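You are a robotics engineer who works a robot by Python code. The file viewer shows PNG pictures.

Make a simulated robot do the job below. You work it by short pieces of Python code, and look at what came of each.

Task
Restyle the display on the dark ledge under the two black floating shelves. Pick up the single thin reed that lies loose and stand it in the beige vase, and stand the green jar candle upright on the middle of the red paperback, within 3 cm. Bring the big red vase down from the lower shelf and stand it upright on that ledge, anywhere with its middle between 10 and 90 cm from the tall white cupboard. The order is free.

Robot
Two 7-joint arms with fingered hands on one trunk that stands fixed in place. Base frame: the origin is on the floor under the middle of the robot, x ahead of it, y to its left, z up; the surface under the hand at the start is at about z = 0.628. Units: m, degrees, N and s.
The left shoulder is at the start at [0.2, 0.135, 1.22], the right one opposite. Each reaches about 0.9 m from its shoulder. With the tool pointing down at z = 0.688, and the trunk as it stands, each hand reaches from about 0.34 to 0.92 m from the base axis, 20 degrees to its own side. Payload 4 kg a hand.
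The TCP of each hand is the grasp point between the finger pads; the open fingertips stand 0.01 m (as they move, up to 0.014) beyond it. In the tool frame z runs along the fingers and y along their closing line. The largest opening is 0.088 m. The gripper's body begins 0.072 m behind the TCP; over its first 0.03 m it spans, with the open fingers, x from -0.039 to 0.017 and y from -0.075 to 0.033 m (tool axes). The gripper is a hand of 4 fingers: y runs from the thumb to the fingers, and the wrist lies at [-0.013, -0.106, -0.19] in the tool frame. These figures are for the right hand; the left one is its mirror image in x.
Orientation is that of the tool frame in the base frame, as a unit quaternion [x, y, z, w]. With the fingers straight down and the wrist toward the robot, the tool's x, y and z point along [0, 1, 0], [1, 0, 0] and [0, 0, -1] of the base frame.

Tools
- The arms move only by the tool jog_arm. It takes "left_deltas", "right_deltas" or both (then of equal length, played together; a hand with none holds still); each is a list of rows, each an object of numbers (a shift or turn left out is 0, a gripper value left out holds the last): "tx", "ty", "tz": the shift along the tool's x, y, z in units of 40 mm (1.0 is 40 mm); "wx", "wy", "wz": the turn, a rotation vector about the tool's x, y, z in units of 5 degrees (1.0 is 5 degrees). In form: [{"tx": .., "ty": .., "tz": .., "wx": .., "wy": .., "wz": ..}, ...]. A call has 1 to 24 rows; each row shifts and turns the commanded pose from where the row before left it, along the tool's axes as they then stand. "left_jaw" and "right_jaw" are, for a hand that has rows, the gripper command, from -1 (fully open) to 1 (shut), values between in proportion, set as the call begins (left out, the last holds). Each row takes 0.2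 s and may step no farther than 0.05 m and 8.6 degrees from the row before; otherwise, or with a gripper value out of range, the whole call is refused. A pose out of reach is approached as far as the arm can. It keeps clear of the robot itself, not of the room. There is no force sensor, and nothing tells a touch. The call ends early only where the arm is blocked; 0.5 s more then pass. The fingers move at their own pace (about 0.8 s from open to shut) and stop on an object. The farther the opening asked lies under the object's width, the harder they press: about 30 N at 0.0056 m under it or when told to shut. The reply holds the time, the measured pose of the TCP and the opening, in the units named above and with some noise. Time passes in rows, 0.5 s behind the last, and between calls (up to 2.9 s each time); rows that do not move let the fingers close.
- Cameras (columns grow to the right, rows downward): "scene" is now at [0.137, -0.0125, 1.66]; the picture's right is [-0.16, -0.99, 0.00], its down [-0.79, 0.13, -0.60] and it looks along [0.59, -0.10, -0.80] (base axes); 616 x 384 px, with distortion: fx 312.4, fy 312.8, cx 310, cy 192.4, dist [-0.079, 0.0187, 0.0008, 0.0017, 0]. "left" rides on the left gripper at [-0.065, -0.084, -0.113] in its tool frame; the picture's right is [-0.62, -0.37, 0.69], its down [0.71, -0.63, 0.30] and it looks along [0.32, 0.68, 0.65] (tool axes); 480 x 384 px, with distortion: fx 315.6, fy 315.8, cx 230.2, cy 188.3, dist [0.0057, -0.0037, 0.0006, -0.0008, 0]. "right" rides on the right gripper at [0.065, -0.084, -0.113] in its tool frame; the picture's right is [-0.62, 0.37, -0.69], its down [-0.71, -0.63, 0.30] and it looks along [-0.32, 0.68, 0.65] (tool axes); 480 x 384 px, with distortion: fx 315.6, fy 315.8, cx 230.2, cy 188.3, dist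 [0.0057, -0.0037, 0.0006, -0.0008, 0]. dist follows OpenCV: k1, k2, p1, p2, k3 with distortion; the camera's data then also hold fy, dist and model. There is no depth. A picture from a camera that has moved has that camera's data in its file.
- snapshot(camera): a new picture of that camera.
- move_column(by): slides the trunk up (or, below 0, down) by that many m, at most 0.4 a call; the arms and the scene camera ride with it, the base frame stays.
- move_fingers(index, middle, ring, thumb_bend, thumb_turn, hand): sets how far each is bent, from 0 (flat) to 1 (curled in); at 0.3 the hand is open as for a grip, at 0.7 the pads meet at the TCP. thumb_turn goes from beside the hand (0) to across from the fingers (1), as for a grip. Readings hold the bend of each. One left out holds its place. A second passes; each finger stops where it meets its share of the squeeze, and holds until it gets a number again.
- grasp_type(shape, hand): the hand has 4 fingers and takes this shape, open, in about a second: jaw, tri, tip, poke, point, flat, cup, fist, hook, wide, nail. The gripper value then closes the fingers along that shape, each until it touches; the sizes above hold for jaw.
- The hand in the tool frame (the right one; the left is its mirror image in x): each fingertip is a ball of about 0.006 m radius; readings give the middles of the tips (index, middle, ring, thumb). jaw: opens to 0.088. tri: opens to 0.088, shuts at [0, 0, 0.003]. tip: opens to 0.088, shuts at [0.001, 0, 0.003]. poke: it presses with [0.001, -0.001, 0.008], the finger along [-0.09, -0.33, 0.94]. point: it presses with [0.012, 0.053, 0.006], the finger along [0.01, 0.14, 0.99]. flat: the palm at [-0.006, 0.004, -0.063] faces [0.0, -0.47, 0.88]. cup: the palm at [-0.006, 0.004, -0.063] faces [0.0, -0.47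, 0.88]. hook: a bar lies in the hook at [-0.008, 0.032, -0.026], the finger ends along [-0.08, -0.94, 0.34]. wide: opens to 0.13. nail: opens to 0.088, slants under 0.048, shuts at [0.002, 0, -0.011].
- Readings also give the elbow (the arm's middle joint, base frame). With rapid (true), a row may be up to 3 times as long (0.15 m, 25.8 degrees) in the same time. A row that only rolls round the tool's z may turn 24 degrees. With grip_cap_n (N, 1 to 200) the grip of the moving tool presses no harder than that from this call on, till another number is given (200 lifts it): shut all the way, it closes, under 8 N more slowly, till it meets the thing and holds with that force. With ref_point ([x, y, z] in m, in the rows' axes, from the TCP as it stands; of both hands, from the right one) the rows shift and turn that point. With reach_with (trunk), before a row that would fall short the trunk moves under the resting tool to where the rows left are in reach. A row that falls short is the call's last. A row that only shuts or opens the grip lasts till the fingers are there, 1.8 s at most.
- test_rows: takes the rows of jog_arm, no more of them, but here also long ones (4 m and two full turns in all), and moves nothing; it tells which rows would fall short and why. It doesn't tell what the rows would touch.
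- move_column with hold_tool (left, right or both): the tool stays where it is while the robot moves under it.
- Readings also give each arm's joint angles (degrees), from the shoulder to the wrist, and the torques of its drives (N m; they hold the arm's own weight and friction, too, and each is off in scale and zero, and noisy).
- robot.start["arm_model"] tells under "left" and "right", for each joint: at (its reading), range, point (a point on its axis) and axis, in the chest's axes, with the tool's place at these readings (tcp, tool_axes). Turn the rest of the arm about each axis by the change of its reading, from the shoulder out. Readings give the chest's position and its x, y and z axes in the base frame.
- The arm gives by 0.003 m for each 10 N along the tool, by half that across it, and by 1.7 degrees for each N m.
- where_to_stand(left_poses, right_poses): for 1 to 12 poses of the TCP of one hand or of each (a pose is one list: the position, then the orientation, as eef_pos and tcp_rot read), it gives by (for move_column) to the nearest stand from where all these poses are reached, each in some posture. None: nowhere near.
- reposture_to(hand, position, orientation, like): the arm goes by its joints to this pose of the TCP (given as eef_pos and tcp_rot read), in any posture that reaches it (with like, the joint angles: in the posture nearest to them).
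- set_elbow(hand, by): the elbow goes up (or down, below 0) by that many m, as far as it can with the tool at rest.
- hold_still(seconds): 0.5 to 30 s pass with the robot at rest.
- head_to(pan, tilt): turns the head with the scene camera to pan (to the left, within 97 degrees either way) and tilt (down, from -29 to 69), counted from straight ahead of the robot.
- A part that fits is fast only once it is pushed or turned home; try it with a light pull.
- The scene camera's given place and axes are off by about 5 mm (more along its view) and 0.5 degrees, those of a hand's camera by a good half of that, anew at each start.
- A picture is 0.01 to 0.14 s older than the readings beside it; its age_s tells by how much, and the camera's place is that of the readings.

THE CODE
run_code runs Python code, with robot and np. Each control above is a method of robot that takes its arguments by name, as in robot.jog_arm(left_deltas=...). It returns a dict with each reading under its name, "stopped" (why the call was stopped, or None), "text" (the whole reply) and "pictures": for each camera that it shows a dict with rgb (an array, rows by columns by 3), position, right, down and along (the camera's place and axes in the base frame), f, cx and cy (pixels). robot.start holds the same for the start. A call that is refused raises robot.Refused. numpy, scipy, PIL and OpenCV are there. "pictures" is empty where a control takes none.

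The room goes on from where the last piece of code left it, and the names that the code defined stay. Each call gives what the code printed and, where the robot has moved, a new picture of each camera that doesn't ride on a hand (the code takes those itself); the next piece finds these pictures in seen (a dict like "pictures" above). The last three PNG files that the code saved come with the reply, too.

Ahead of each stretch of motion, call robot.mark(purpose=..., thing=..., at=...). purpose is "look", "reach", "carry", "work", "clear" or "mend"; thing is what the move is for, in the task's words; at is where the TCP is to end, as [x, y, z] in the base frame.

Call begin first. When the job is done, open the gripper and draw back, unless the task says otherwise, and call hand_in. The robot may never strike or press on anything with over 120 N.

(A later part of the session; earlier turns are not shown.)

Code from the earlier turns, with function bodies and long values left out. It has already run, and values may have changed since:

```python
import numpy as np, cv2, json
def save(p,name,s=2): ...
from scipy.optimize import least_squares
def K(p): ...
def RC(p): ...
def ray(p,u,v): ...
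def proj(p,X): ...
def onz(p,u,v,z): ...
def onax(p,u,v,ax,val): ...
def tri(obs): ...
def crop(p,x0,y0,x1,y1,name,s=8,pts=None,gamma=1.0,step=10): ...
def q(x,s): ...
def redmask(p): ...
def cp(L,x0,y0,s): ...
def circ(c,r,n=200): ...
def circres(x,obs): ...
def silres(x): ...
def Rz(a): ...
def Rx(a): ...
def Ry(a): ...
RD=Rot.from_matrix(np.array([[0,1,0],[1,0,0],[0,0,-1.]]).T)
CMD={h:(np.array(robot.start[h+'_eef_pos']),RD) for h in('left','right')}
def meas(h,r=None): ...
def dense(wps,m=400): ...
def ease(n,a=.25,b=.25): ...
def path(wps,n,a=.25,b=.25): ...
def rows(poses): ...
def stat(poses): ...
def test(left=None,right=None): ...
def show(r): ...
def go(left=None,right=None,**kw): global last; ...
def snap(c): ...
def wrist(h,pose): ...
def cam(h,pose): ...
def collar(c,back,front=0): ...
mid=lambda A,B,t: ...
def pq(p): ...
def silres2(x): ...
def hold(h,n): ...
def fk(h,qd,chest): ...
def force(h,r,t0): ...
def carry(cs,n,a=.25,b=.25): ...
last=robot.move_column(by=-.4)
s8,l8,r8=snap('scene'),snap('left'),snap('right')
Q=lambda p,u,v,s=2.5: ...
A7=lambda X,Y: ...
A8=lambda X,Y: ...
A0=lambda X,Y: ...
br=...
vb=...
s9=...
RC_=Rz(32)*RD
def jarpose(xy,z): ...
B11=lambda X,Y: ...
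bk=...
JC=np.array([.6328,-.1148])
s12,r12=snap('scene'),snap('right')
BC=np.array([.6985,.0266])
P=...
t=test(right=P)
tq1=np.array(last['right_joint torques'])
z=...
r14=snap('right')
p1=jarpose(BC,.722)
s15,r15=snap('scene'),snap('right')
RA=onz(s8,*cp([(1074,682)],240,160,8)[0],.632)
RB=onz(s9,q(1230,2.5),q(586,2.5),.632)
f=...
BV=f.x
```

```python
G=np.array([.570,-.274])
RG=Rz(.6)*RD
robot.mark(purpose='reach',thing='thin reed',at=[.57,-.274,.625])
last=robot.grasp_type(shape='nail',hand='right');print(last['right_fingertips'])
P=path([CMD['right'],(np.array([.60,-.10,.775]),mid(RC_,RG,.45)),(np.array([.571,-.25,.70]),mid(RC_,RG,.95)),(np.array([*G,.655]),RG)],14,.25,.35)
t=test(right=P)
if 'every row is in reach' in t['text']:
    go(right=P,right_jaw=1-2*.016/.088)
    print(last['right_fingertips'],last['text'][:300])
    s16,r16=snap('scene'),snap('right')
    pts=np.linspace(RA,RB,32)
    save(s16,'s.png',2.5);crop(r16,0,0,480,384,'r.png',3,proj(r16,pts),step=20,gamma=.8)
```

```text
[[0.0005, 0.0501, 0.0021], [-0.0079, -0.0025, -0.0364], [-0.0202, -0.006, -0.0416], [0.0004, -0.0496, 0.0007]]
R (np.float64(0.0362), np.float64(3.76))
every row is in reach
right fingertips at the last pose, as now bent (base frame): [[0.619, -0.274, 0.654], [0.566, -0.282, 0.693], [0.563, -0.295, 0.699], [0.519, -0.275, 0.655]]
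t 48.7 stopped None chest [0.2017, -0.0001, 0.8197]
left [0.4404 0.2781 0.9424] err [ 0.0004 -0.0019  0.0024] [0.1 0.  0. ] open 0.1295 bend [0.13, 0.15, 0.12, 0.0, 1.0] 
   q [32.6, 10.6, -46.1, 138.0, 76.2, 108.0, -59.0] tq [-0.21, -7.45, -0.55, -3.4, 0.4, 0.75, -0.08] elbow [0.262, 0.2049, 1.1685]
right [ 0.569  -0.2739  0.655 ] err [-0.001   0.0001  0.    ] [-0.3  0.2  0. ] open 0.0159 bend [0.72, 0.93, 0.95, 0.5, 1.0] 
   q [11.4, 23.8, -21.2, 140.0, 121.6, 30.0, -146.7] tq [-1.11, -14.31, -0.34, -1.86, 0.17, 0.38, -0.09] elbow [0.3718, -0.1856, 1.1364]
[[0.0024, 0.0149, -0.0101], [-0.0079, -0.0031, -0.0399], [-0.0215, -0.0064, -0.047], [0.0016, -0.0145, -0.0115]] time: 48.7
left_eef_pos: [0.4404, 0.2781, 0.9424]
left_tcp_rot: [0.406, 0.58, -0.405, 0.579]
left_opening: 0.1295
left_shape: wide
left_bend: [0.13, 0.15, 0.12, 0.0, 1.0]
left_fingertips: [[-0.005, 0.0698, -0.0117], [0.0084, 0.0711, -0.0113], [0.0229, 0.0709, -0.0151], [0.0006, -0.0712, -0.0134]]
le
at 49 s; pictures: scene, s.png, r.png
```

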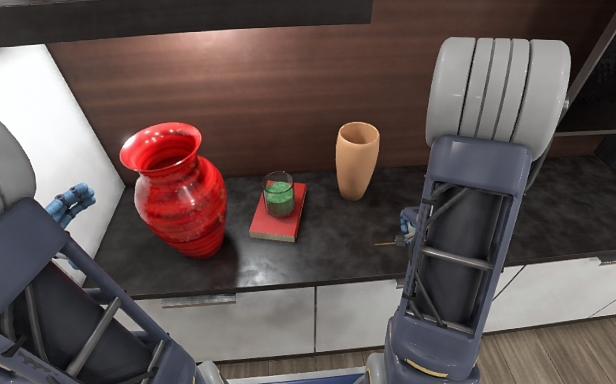

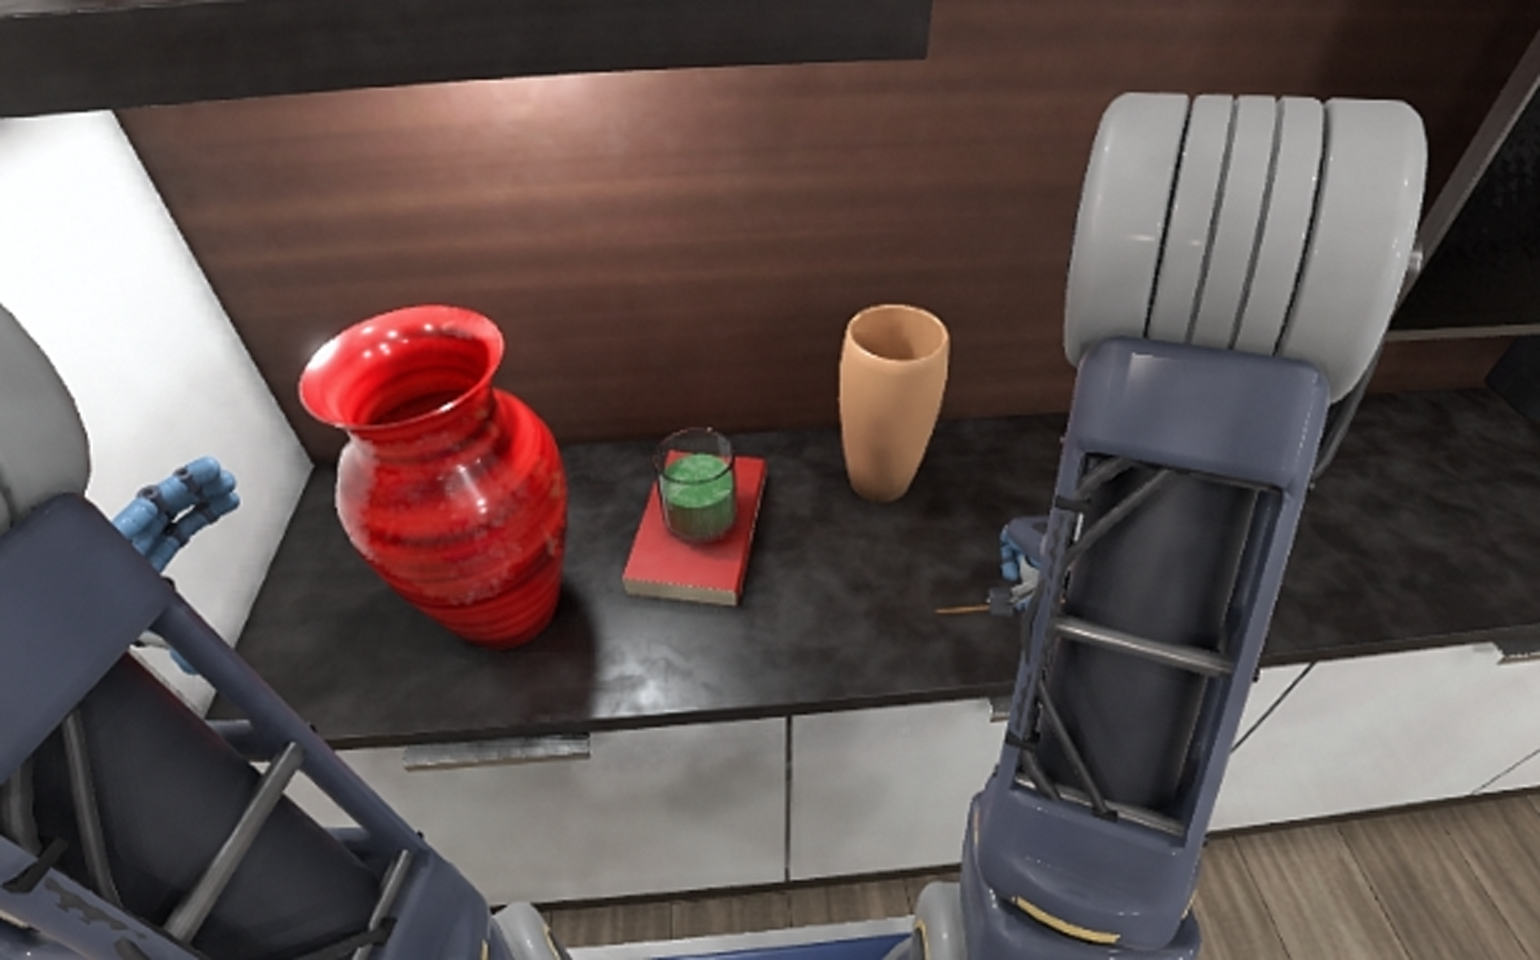

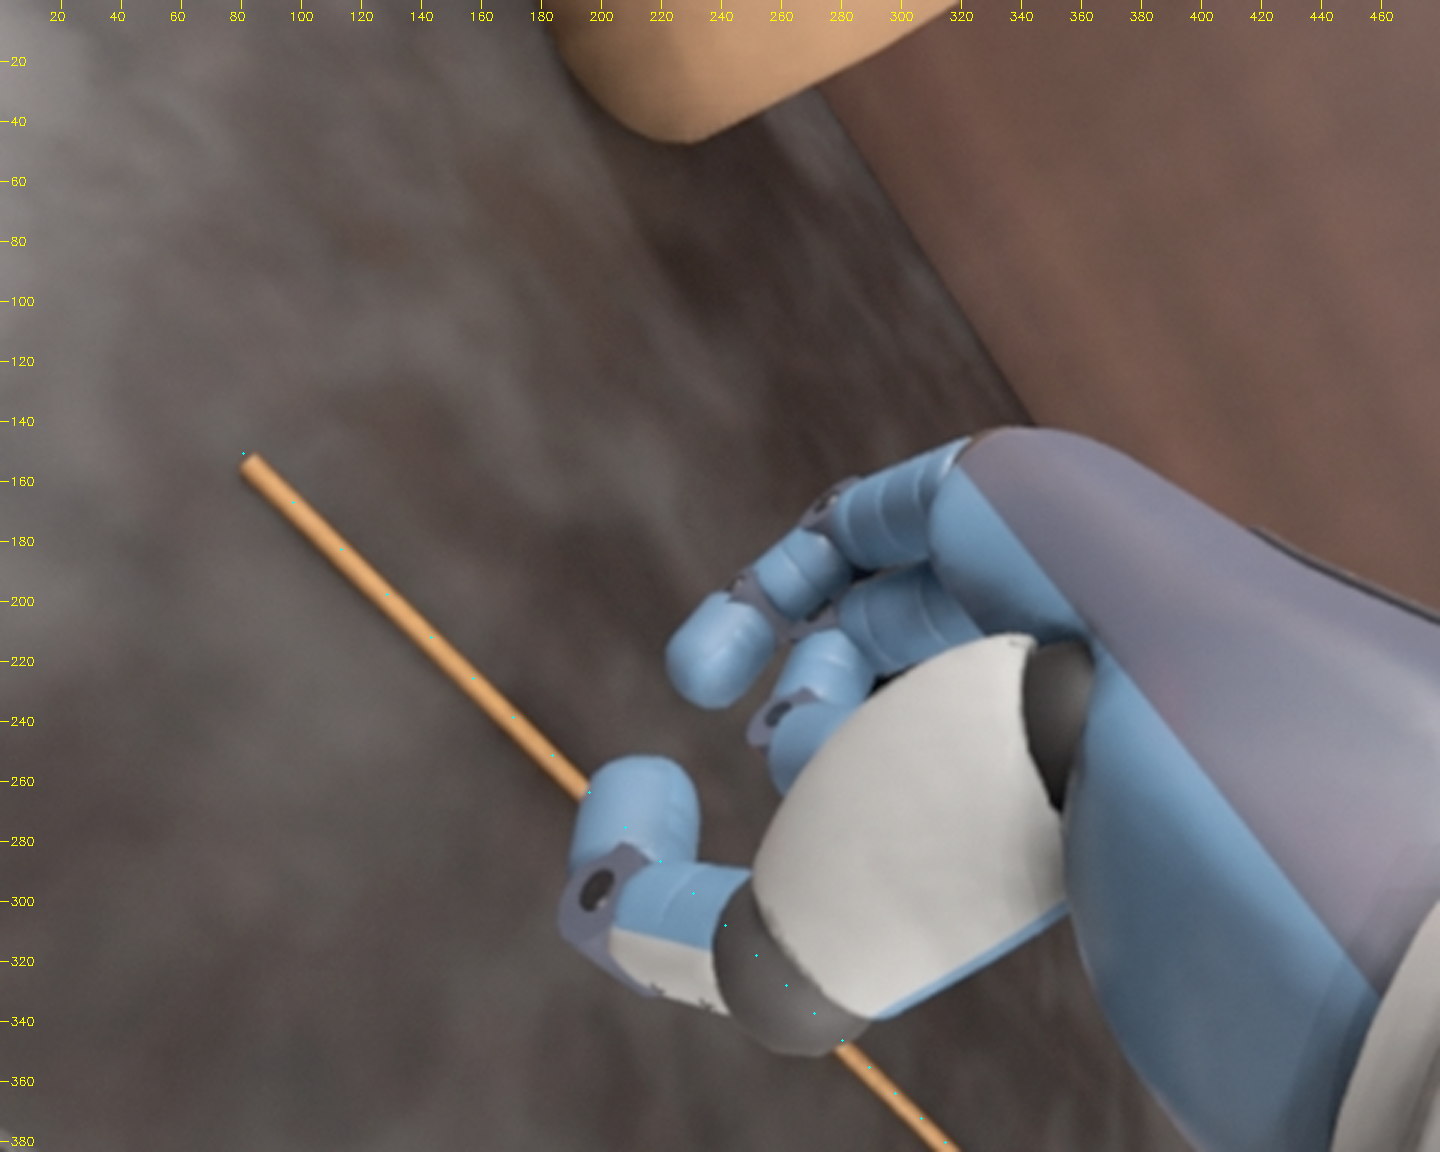

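```python
for X,Y in[(249,462),(420,628),(580,791),(845,1050),(950,1150)]: print(onz(r16,*cp([(X,Y)],0,0,3)[0],.630))
G=np.array([.5712,-.274])
tq1=np.array(last['right_joint torques'])
P=path([CMD['right'],(np.array([*G,.6245]),RG)],6,.2,.7)
t=test(right=P+[(np.array([*G,.618]),RG)])
z=.6245
go(right=P);F=force('right',last,tq1);print(z,F,last['right_fingertips'])
tq2=np.array(last['right_joint torques'])
if F[2]<3:
    for k in range(3):
        z-=.0018;go(right=path([CMD['right'],(np.array([*G,z]),RG)],1))
        F=force('right',last,tq2);print(z,F,last['right_fingertips'])
        if F[2]>2:break
r17=snap('right');crop(r17,120,130,340,340,'r.png',5,step=20,gamma=.8)
```

```text
[ 0.57   -0.2027  0.63  ]
[ 0.5705 -0.2397  0.63  ]
[ 0.5701 -0.2813  0.63  ]
[ 0.571  -0.3665  0.63  ]
[ 0.572  -0.4082  0.63  ]
R (np.float64(0.0086), np.float64(0.0))
every row is in reach
right fingertips at the last pose, as now bent (base frame): [[0.584, -0.272, 0.629], [0.567, -0.282, 0.659], [0.564, -0.295, 0.666], [0.555, -0.272, 0.631]]
t 50.1 stopped None chest [0.2017, -0.0, 0.8197]
left [0.4404 0.2781 0.9424] err [ 0.0004 -0.0019  0.0024] [0.1 0.  0. ] open 0.1295 bend [0.13, 0.15, 0.12, 0.0, 1.0] 
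   q [32.6, 10.6, -46.1, 138.0, 76.2, 108.0, -59.0] tq [-0.34, -7.35, -0.7, -3.69, 0.46, 0.71, -0.1] elbow [0.262, 0.2049, 1.1685]
right [ 0.5705 -0.2737  0.6248] err [-0.0007  0.0003  0.0003] [-0.3  0.2  0. ] open 0.0159 bend [0.72, 0.93, 0.95, 0.5, 1.0] 
   q [10.1, 29.8, -22.7, 140.0, 127.9, 35.0, -152.4] tq [-0.46, -14.74, -0.45, -1.48, 0.12, 0.35, -0.02] elbow [0.4018, -0.1853, 1.1166]
0.6245 [ 1.7573  0.1661 -1.9327] [[0.0024, 0.0149, -0.0101], [-0.0079, -0.0031, -0.0399], [-0.0215, -0.0064, -0.047], [0.0016, -0.0145, -0.0115]]
t 50.5 stopped None chest [0.2017, -0.0, 0.8197]
left [0.4404 0.2781 0.9424] err [ 0.0004 -0.0019  0.0024] [0.1 0.  0. ] open 0.1295 bend [0.13, 0.15, 0.12, 0.0, 1.0] 
   q [32.6, 10.6, -46.1, 138.0, 76.2, 108.0, -59.0] tq [-0.47, -7.07, -0.35, -3.38, 0.45, 0.69, -0.06] elbow [0.262, 0.2049, 1.1685]
right [ 0.57   -0.2747  0.6246] err [-0.0012 -0.0007  0.0019] [-0.3  0.2  0. ] open 0.0159 bend [0.72, 0.93, 0.95, 0.5, 1.0] 
   q [10.0, 30.2, -22.8, 140.0, 128.3, 35.3, -152.7] tq [-1.03, -15.12, -0.66, -1.21, 0.15, 0.38, -0.09] elbow [0.4038, -0.1856, 1.1141]
0.6227 [ 0.8862 -0.7438 -1.5365] [[0.0024, 0.0149, -0.0101], [-0.0079, -0.0031, -0.0399], [-0.0215, -0.0064, -0.047], [0.0016, -0.0145, -0.0115]]
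t 51.0 stopped None chest [0.2017, -0.0, 0.8198]
left [0.4404 0.278  0.9425] err [ 0.0004 -0.002   0.0025] [0.1 0.  0. ] open 0.1295 bend [0.13, 0.15, 0.12, 0.0, 1.0] 
   q [32.6, 10.7, -46.1, 138.0, 76.2, 108.0, -59.1] tq [-0.43, -6.62, -0.39, -3.52, 0.48, 0.71, -0.09] elbow [0.262, 0.2049, 1.1685]
right [ 0.5699 -0.2738  0.6235] err [-0.0013  0.0002  0.0026] [-0.2  0.1  0. ] open 0.0161 bend [0.72, 0.93, 0.95, 0.5, 1.0] 
   q [9.8, 30.5, -22.9, 140.0, 128.8, 35.6, -153.0] tq [0.23, -12.68, -0.75, -0.71, -0.15, 0.02, -0.16] elbow [0.4067, -0.1837, 1.1127]
0.6209 [0.1447 1.2589 5.2119] [[0.0021, 0.0133, -0.0103], [-0.0079, -0.0031, -0.0399], [-0.0215, -0.0064, -0.047], [0.0016, -0.0145, -0.0115]]
at 51 s; pictures: scene, r.png
```

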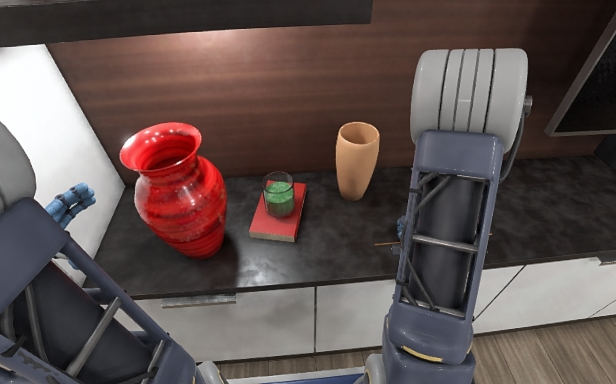

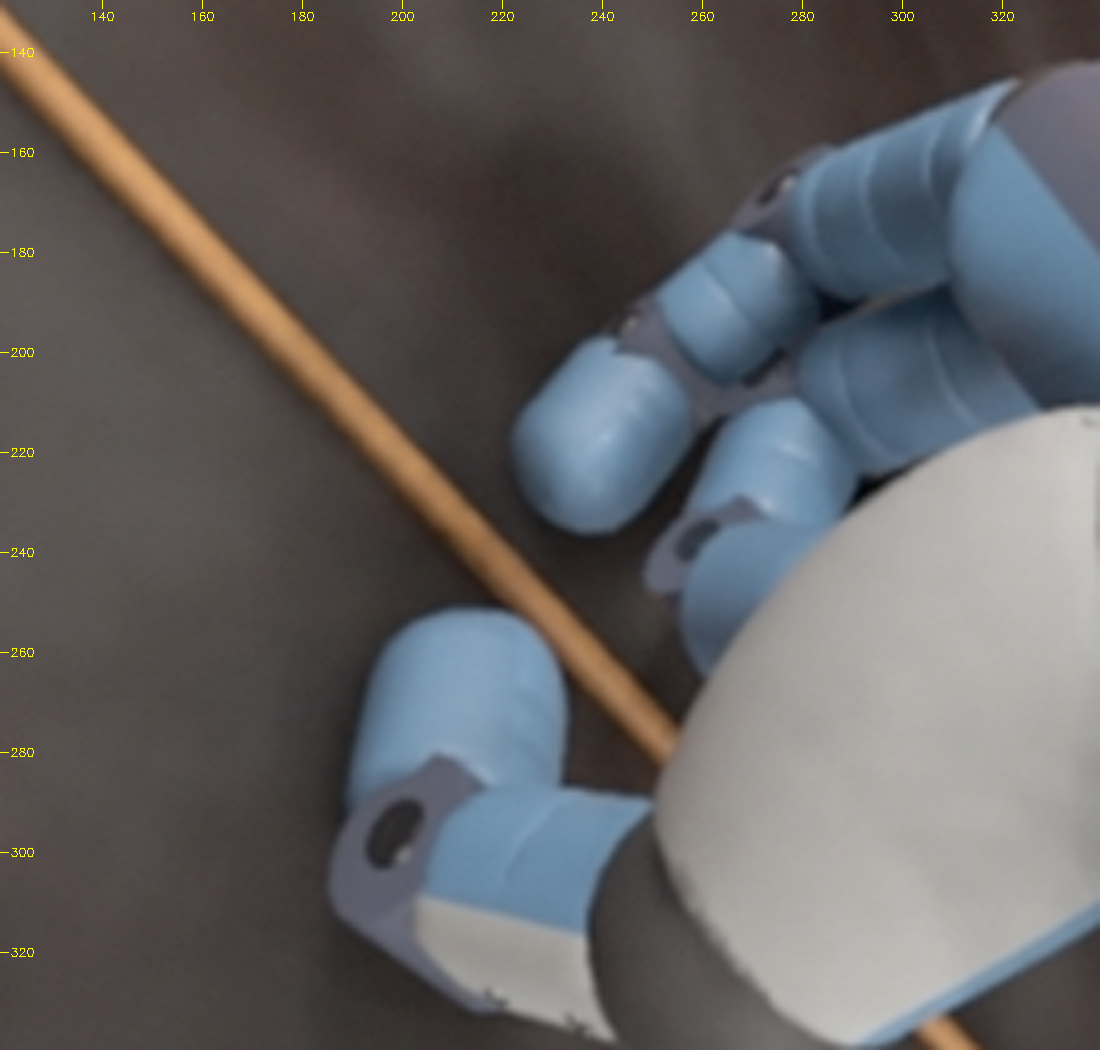

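```python
go(right=hold('right',1),right_jaw=1,grip_cap_n=5)
print(last['right_fingertips'])
r18=snap('right');crop(r18,120,130,340,340,'r.png',4,step=20,gamma=.8)
print(force('right',last,tq2))
```

```text
t 52.1 stopped None chest [0.2017, -0.0, 0.8197]
left [0.4406 0.2781 0.9423] err [ 0.0006 -0.0019  0.0023] [-0.   0.1  0. ] open 0.1295 bend [0.13, 0.15, 0.12, 0.0, 1.0] 
   q [32.6, 10.7, -46.1, 138.0, 76.2, 107.9, -59.0] tq [-0.19, -7.2, -0.47, -3.39, 0.42, 0.73, -0.11] elbow [0.262, 0.2049, 1.1685]
right [ 0.5701 -0.2738  0.6235] err [-0.0011  0.0002  0.0026] [-0.2  0.1  0. ] open 0.0002 bend [0.75, 0.93, 0.95, 0.53, 1.0] 
   q [9.8, 30.5, -22.8, 140.0, 128.7, 35.6, -152.9] tq [-0.22, -12.99, -0.5, -0.57, -0.26, -0.29, -0.07] elbow [0.4067, -0.1837, 1.1127]
[[0.0036, 0.0054, -0.0105], [-0.0079, -0.0031, -0.0399], [-0.0215, -0.0064, -0.047], [0.002, -0.0077, -0.011]]
[0.6206 0.3512 4.2668]
at 52 s; pictures: scene, r.png
```

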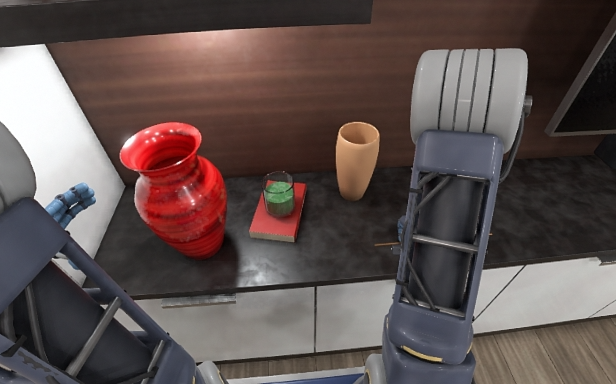

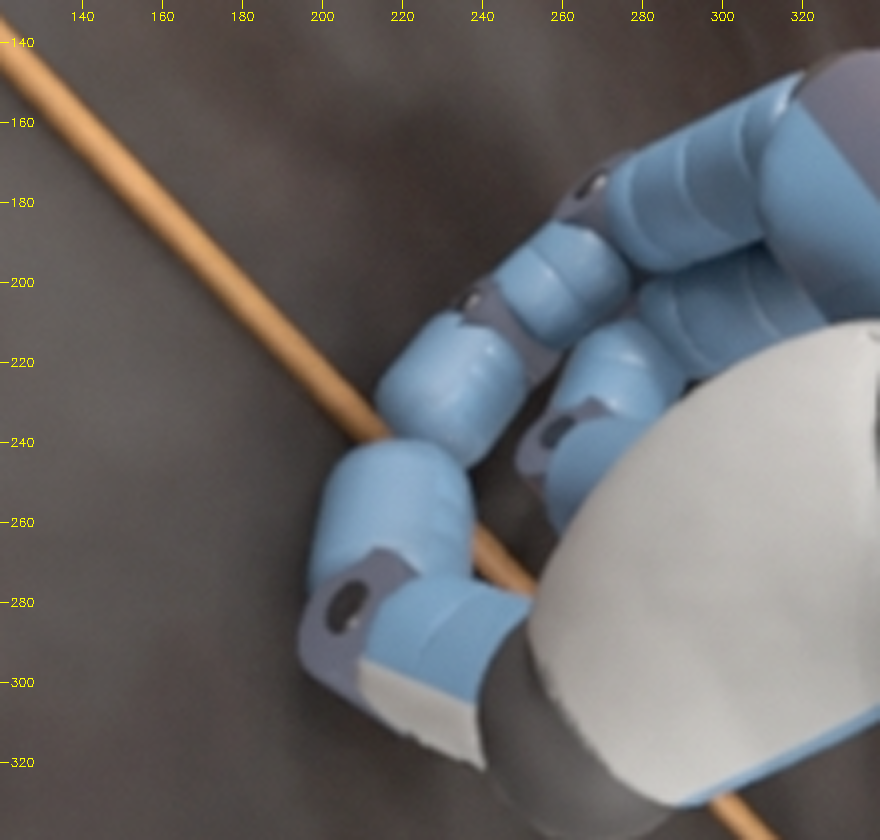

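```python
robot.mark(purpose='carry',thing='thin reed',at=[.76,-.16,.885])
go(right=[(CMD['right'][0]+[0,0,.008*k],RG) for k in range(5)])
print(last['right_fingertips'])
r19=snap('right');crop(r19,0,0,480,384,'r.png',3,proj(r19,np.linspace(RA,RB,32)),step=20,gamma=.8)
s19=snap('scene');crop(s19,340,200,540,290,'s.png',6,proj(s19,np.linspace(RA,RB,32)),gamma=.8)
```

```text
t 53.3 stopped None chest [0.2017, -0.0, 0.8197]
left [0.4405 0.2781 0.9424] err [ 0.0005 -0.0019  0.0024] [0.1 0.  0. ] open 0.1295 bend [0.13, 0.15, 0.12, 0.0, 1.0] 
   q [32.6, 10.7, -46.1, 138.0, 76.2, 107.9, -59.0] tq [-0.37, -6.81, -0.31, -3.62, 0.46, 0.63, -0.06] elbow [0.262, 0.2049, 1.1685]
right [ 0.5696 -0.2748  0.6532] err [-0.0016 -0.0008  0.0003] [-0.3  0.2  0. ] open 0.0 bend [0.75, 0.99, 1.0, 0.53, 1.0] 
   q [10.5, 24.2, -22.0, 139.8, 121.8, 30.3, -146.5] tq [-0.02, -13.23, -0.05, -2.04, 0.05, 0.28, -0.01] elbow [0.372, -0.1809, 1.1368]
[[0.0044, 0.0048, -0.0117], [-0.0069, -0.0026, -0.047], [-0.0212, -0.0055, -0.0518], [0.001, -0.0069, -0.0113]]
at 53 s; pictures: scene, r.png, s.png
```

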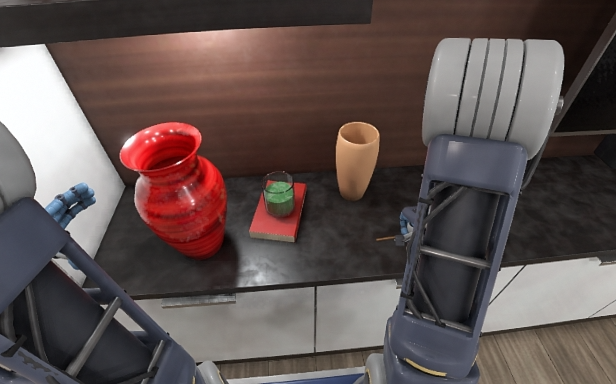

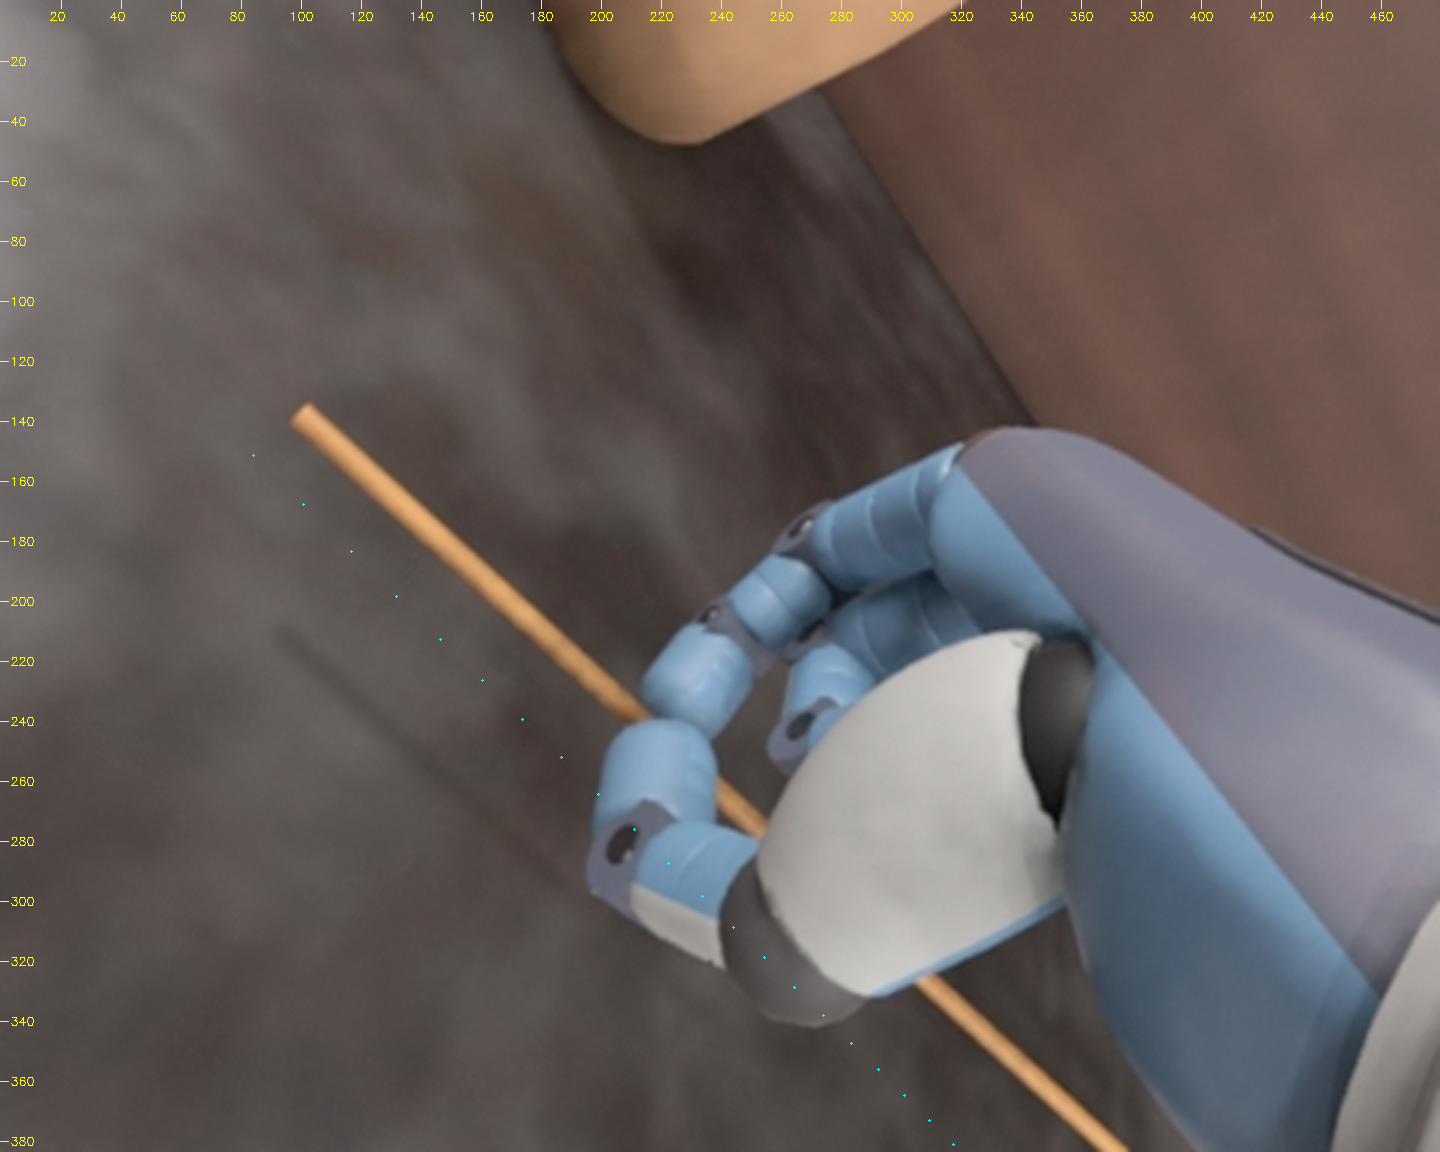

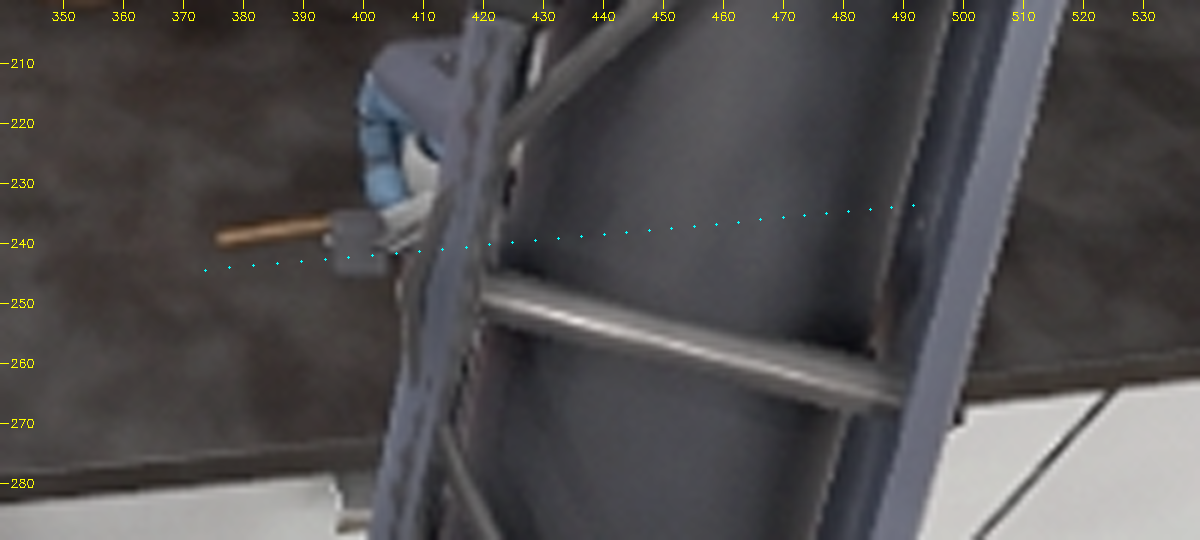

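```python
def orange_pts(p,box=None):
    im=np.asarray(p['rgb']).astype(float);return im[...,0]-im[...,2]
E,res=tri([(r19,*cp([(301,412)],0,0,3)[0]),(s19,*cp([(217,240)],340,200,6)[0])]);print(E,res)
p,R=meas('right');print('end in tool',R.inv().apply(E-p))
def fitline(obs,x0):
    # line in tool frame: y=a+b x, z=c+d x
    def rs(x):
        out=[]
        for pic,pts in obs:
            xs=np.array([-.2,.05]);Pw=p+R.apply(np.c_[xs,x[0]+x[1]*xs,x[2]+x[3]*xs])
            n=np.cross(Pw[0]-pic['position'],Pw[1]-pic['position']);n/=np.linalg.norm(n)
            out+=[n@ray(pic,u,v)*315 for u,v in pts]
        out+=[(x[0]+.001)*1000,(x[2]+.0065)*1000]
        return np.array(out)
    f=least_squares(rs,x0);return f.x,f.fun.round(2)
print(fitline([(r19,cp([(301,412),(480,573),(630,708),(740,808),(930,985),(1110,1148)],0,0,3)),(s19,cp([(217,240),(325,224)],340,200,6))],[0,0,-.006,0]))
print(fitline([(r18,cp([(0,42),(160,213),(350,412),(500,566),(740,810)],120,130,4))],[0,0,-.006,0]))
```

```text
[ 0.5663 -0.2019  0.6547] [array([ 2.3, -1.7]), array([0. , 0.5])]
end in tool [ 0.0729 -0.0025 -0.0019]
(array([-0.0014,  0.6859, -0.0062,  1.0547]), array([-0.4 , -0.05,  0.31,  0.35, -0.46, -0.14, -0.16,  0.41, -0.42,  0.31]))
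(array([-0.0153, -0.013 ,  0.0044,  0.0022]), array([  0.31,  -1.14,  -2.18,  -2.36,  -2.1 , -14.26,  10.9 ]))
at 53 s; pictures: none, as the robot has not moved
```

```python
for zz in[.65,.655,.66,.665,.67]:
    Pts=np.array([onz(r19,u,v,zz) for u,v in cp([(301,412),(480,573),(630,708),(740,808),(930,985),(1110,1148)],0,0,3)])
    print(zz,R.inv().apply(Pts-p)[:,:2].round(4).tolist(),proj(s19,Pts[0]))
print(cp([(217,240)],340,200,6))
Pts=np.array([onz(r18,u,v,.63) for u,v in cp([(0,42),(160,213),(350,412),(500,566),(740,810)],120,130,4)]);print(Pts)
print(r19['position'],r16['position'],s19['position'],s8['position'])
crop(r18,0,0,480,384,'a.png',2,step=20,gamma=.8)
crop(s19,360,220,420,260,'b.png',14,gamma=.8);crop(s16,360,220,420,260,'c.png',14,gamma=.8)
```

```text
0.65 [[0.0732, -0.0005], [0.0393, 0.0023], [0.0053, 0.0051], [-0.0239, 0.0074], [-0.0856, 0.0115], [-0.1615, 0.0176]] [[375.1719 240.5454]]
0.655 [[0.0729, -0.0041], [0.0405, -0.0014], [0.0079, 0.0013], [-0.0201, 0.0035], [-0.0791, 0.0074], [-0.1518, 0.0133]] [[375.9436 240.53  ]]
0.66 [[0.0726, -0.0076], [0.0416, -0.0051], [0.0105, -0.0025], [-0.0162, -0.0004], [-0.0727, 0.0034], [-0.1421, 0.0089]] [[376.7278 240.5144]]
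0.665 [[0.0723, -0.0112], [0.0428, -0.0088], [0.0131, -0.0063], [-0.0124, -0.0043], [-0.0662, -0.0007], [-0.1324, 0.0046]] [[377.5246 240.4985]]
0.67 [[0.0721, -0.0148], [0.044, -0.0124], [0.0157, -0.0101], [-0.0085, -0.0082], [-0.0597, -0.0048], [-0.1227, 0.0003]] [[378.3345 240.4823]]
[[375.75   239.5833]]
[[ 0.5668 -0.2094  0.63  ]
 [ 0.5667 -0.2325  0.63  ]
 [ 0.567  -0.2636  0.63  ]
 [ 0.5677 -0.2915  0.63  ]
 [ 0.5691 -0.3444  0.63  ]]
[ 0.485  -0.2085  0.7675] [ 0.4855 -0.2094  0.7687] [ 0.1443 -0.0071  1.2703] [ 0.1442 -0.0068  1.2716]
at 53 s; pictures: a.png, b.png, c.png
```

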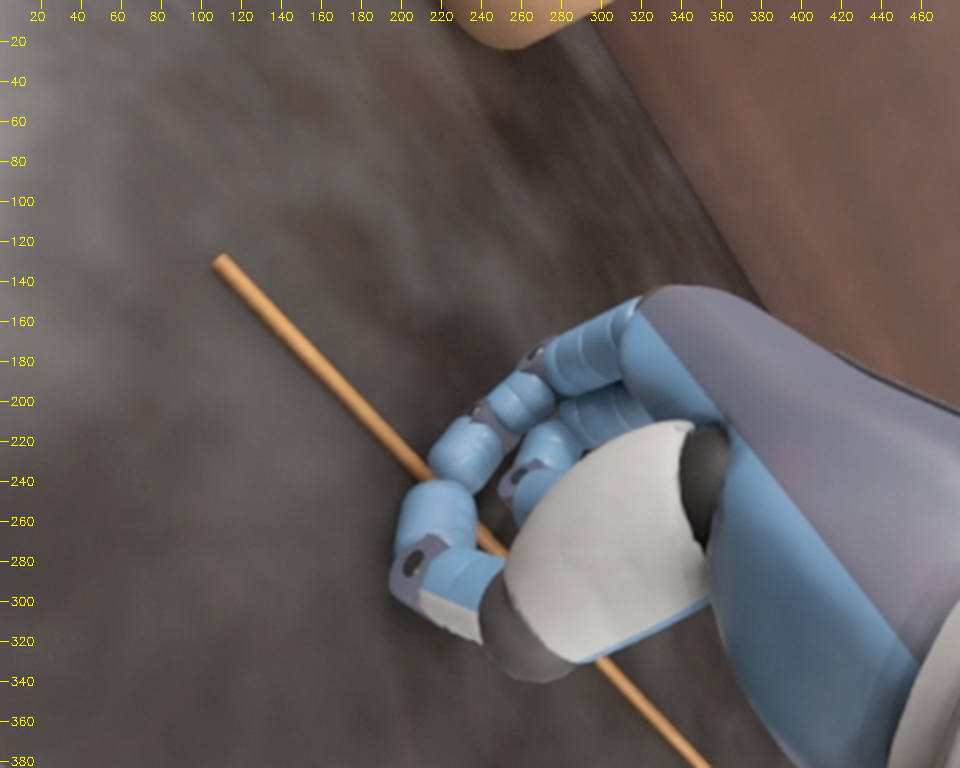

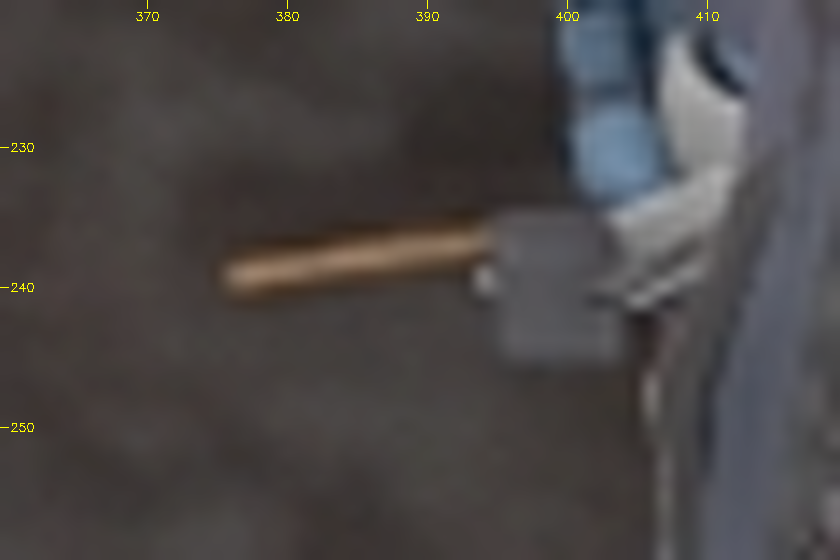

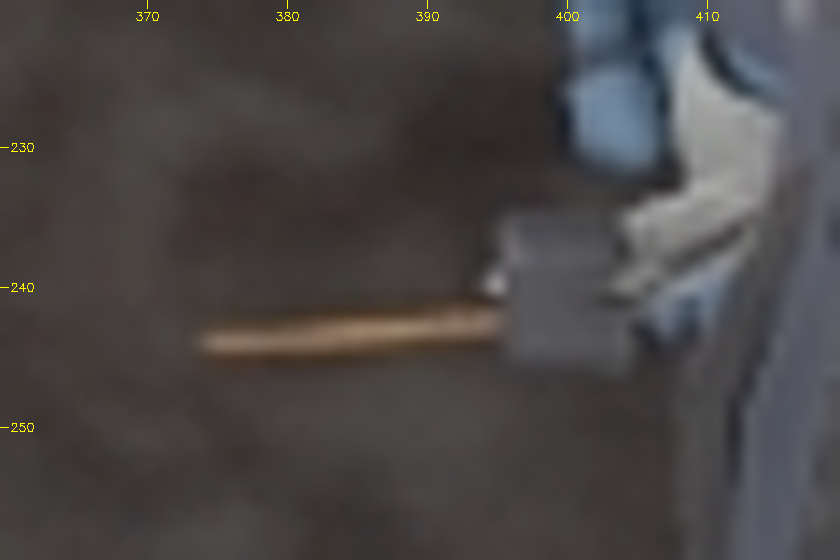

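```python
gT=np.array([.002,-.0015,-.0065]);uT=np.array([.997,-.077,0]);uT/=np.linalg.norm(uT)
LB,LT=.241,.071
def ends(pose): return pose[0]+pose[1].apply(gT-LB*uT),pose[0]+pose[1].apply(gT+LT*uT)
RI=Rz(-30)*Rx(90)*RD*Rz(4.4)
def reedpose(bottom,R): return (np.array(bottom)-R.apply(gT-LB*uT),R)
top=reedpose([.746,-.188,.866],RI);print(top[0])
P=path([CMD['right'],(np.array([.575,-.274,.74]),mid(RG,RI,.1)),(np.array([.62,-.275,.96]),mid(RG,RI,.55)),(np.array([.69,-.235,1.085]),mid(RG,RI,.88)),top],24,.3,.3)
t=test(right=P)
for x in P:
    b,tp=ends(x);print(x[0],b,round(np.hypot(*(b[:2]-BV[:2])),3),tp,wrist('right',x))
```

```text
[ 0.7504 -0.183   1.1049]
R (np.float64(0.0335), np.float64(5.9))
every row is in reach
right fingertips at the last pose, as now bent (base frame): [[0.748, -0.195, 1.109], [0.723, -0.222, 1.099], [0.717, -0.224, 1.085], [0.737, -0.19, 1.108]]
[ 0.5712 -0.274   0.6529] [ 0.5908 -0.5121  0.6594] 0.371 [ 0.5635 -0.2013  0.6594] [ 0.4653 -0.2881  0.8429]
[ 0.5712 -0.274   0.6576] [ 0.5903 -0.5122  0.6624] 0.371 [ 0.5637 -0.2013  0.6646] [ 0.4651 -0.2892  0.8473]
[ 0.5714 -0.274   0.667 ] [ 0.5894 -0.5123  0.6685] 0.372 [ 0.5641 -0.2014  0.675 ] [ 0.4646 -0.2914  0.8562]
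[ 0.5718 -0.274   0.6812] [ 0.5881 -0.5124  0.6774] 0.372 [ 0.565  -0.2015  0.6908] [ 0.4639 -0.295   0.8694]
[ 0.5726 -0.274   0.7001] [ 0.5866 -0.5123  0.6888] 0.373 [ 0.5664 -0.2018  0.712 ] [ 0.4631 -0.2999  0.8868]
[ 0.5739 -0.274   0.7238] [ 0.5848 -0.5117  0.7019] 0.373 [ 0.5686 -0.2024  0.7389] [ 0.4622 -0.3067  0.9081]
[ 0.5759 -0.274   0.7522] [ 0.5827 -0.5101  0.7156] 0.373 [ 0.5717 -0.2033  0.7717] [ 0.4609 -0.3159  0.9326]
[ 0.5795 -0.2741  0.7851] [ 0.581  -0.5064  0.7289] 0.37 [ 0.5767 -0.2052  0.8104] [ 0.4599 -0.3279  0.9592]
[ 0.5845 -0.2743  0.8182] [ 0.5807 -0.5     0.74  ] 0.365 [ 0.5831 -0.2081  0.8499] [ 0.4595 -0.3408  0.9839]
[ 0.5902 -0.2745  0.8486] [ 0.5817 -0.4915  0.7489] 0.357 [ 0.59   -0.2116  0.8865] [ 0.4597 -0.3527  1.0047]
[ 0.5966 -0.2746  0.8772] [ 0.5842 -0.4808  0.7569] 0.346 [ 0.5973 -0.2157  0.921 ] [ 0.4604 -0.3634  1.0223]
[ 0.6035 -0.2748  0.9045] [ 0.588  -0.468   0.7647] 0.333 [ 0.6049 -0.2204  0.9538] [ 0.4615 -0.3729  1.0377]
[ 0.611  -0.2749  0.9312] [ 0.5931 -0.4532  0.773 ] 0.318 [ 0.6128 -0.2256  0.9854] [ 0.4633 -0.3809  1.0514]
[ 0.6192 -0.275   0.9574] [ 0.5998 -0.4367  0.7825] 0.3 [ 0.6212 -0.2311  1.0163] [ 0.4658 -0.3874  1.0639]
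[ 0.6283 -0.2735  0.9841] [ 0.6082 -0.417   0.794 ] 0.279 [ 0.6302 -0.2355  1.0469] [ 0.4694 -0.3909  1.0762]
[ 0.6387 -0.2688  1.0107] [ 0.6189 -0.3928  0.8074] 0.253 [ 0.6403 -0.2372  1.0769] [ 0.4745 -0.3896  1.0879]
[ 0.6508 -0.2616  1.0363] [ 0.6321 -0.3649  0.8216] 0.222 [ 0.6518 -0.2364  1.1053] [ 0.4815 -0.384   1.0982]
[ 0.6649 -0.2521  1.0596] [ 0.6482 -0.3337  0.8356] 0.187 [ 0.6651 -0.2337  1.1307] [ 0.4908 -0.3747  1.106 ]
[ 0.6811 -0.2409  1.0782] [ 0.667  -0.301   0.8473] 0.149 [ 0.6802 -0.2292  1.1506] [ 0.5027 -0.3621  1.1096]
[ 0.6985 -0.2288  1.0898] [ 0.6873 -0.2699  0.8547] 0.112 [ 0.6965 -0.2228  1.163 ] [ 0.5167 -0.3475  1.1085]
[ 0.7158 -0.2142  1.097 ] [ 0.707  -0.2415  0.8597] 0.078 [ 0.7129 -0.2125  1.1703] [ 0.5317 -0.3305  1.1065]
[ 0.7296 -0.2018  1.101 ] [ 0.7226 -0.2197  0.8628] 0.051 [ 0.7261 -0.2029  1.1743] [ 0.5441 -0.3162  1.1044]
[ 0.74   -0.1924  1.1033] [ 0.7343 -0.2037  0.8646] 0.031 [ 0.736  -0.1955  1.1765] [ 0.5535 -0.3052  1.1025]
[ 0.7469 -0.1861  1.1044] [ 0.7421 -0.1932  0.8656] 0.018 [ 0.7426 -0.1905  1.1776] [ 0.5598 -0.2979  1.1009]
[ 0.7504 -0.183   1.1049] [ 0.746 -0.188  0.866] 0.012 [ 0.7459 -0.188   1.178 ] [ 0.563  -0.2942  1.1001]
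at 53 s; pictures: scene
```

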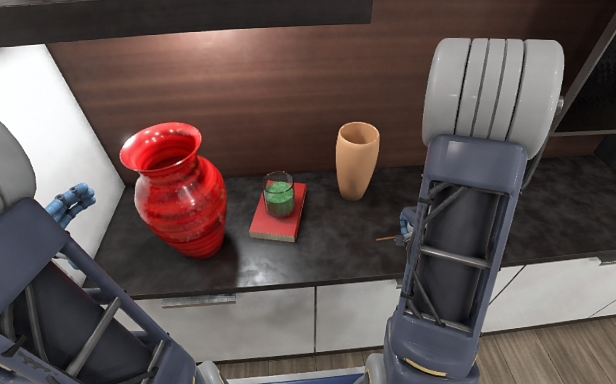

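```python
go(right=P)
s20,r20=snap('scene'),snap('right')
b,tp=ends(meas('right'));pts=np.linspace(b,tp,16)
save(s20,'s.png',2.5)
crop(s20,320,0,440,170,'a.png',7,proj(s20,pts),gamma=.8)
crop(r20,0,0,480,384,'r.png',3,proj(r20,np.vstack([pts,circ(BV[:3],BV[3],40)])),step=20,gamma=.8)
```

```text
t 58.7 stopped None chest [0.2017, -0.0, 0.8197]
left [0.4406 0.2781 0.9423] err [ 0.0006 -0.0019  0.0023] [-0.   0.1  0. ] open 0.1295 bend [0.13, 0.15, 0.12, 0.0, 1.0] 
   q [32.6, 10.7, -46.1, 138.0, 76.2, 107.9, -59.0] tq [-0.25, -7.22, -0.63, -3.43, 0.43, 0.7, -0.06] elbow [0.262, 0.2049, 1.1685]
right [ 0.7502 -0.1823  1.1052] err [-0.0002  0.0007  0.0003] [ 0.1  0.  -0.2] open 0.0 bend [0.76, 1.0, 1.0, 0.52, 1.0] 
   q [11.4, 7.2, -13.6, 102.5, 105.2, 50.0, -19.8] tq [-1.17, -13.04, 0.37, -4.11, 0.55, 0.21, -0.09] elbow [0.2774, -0.1587, 1.1737]
at 59 s; pictures: scene, s.png, a.png, r.png
```

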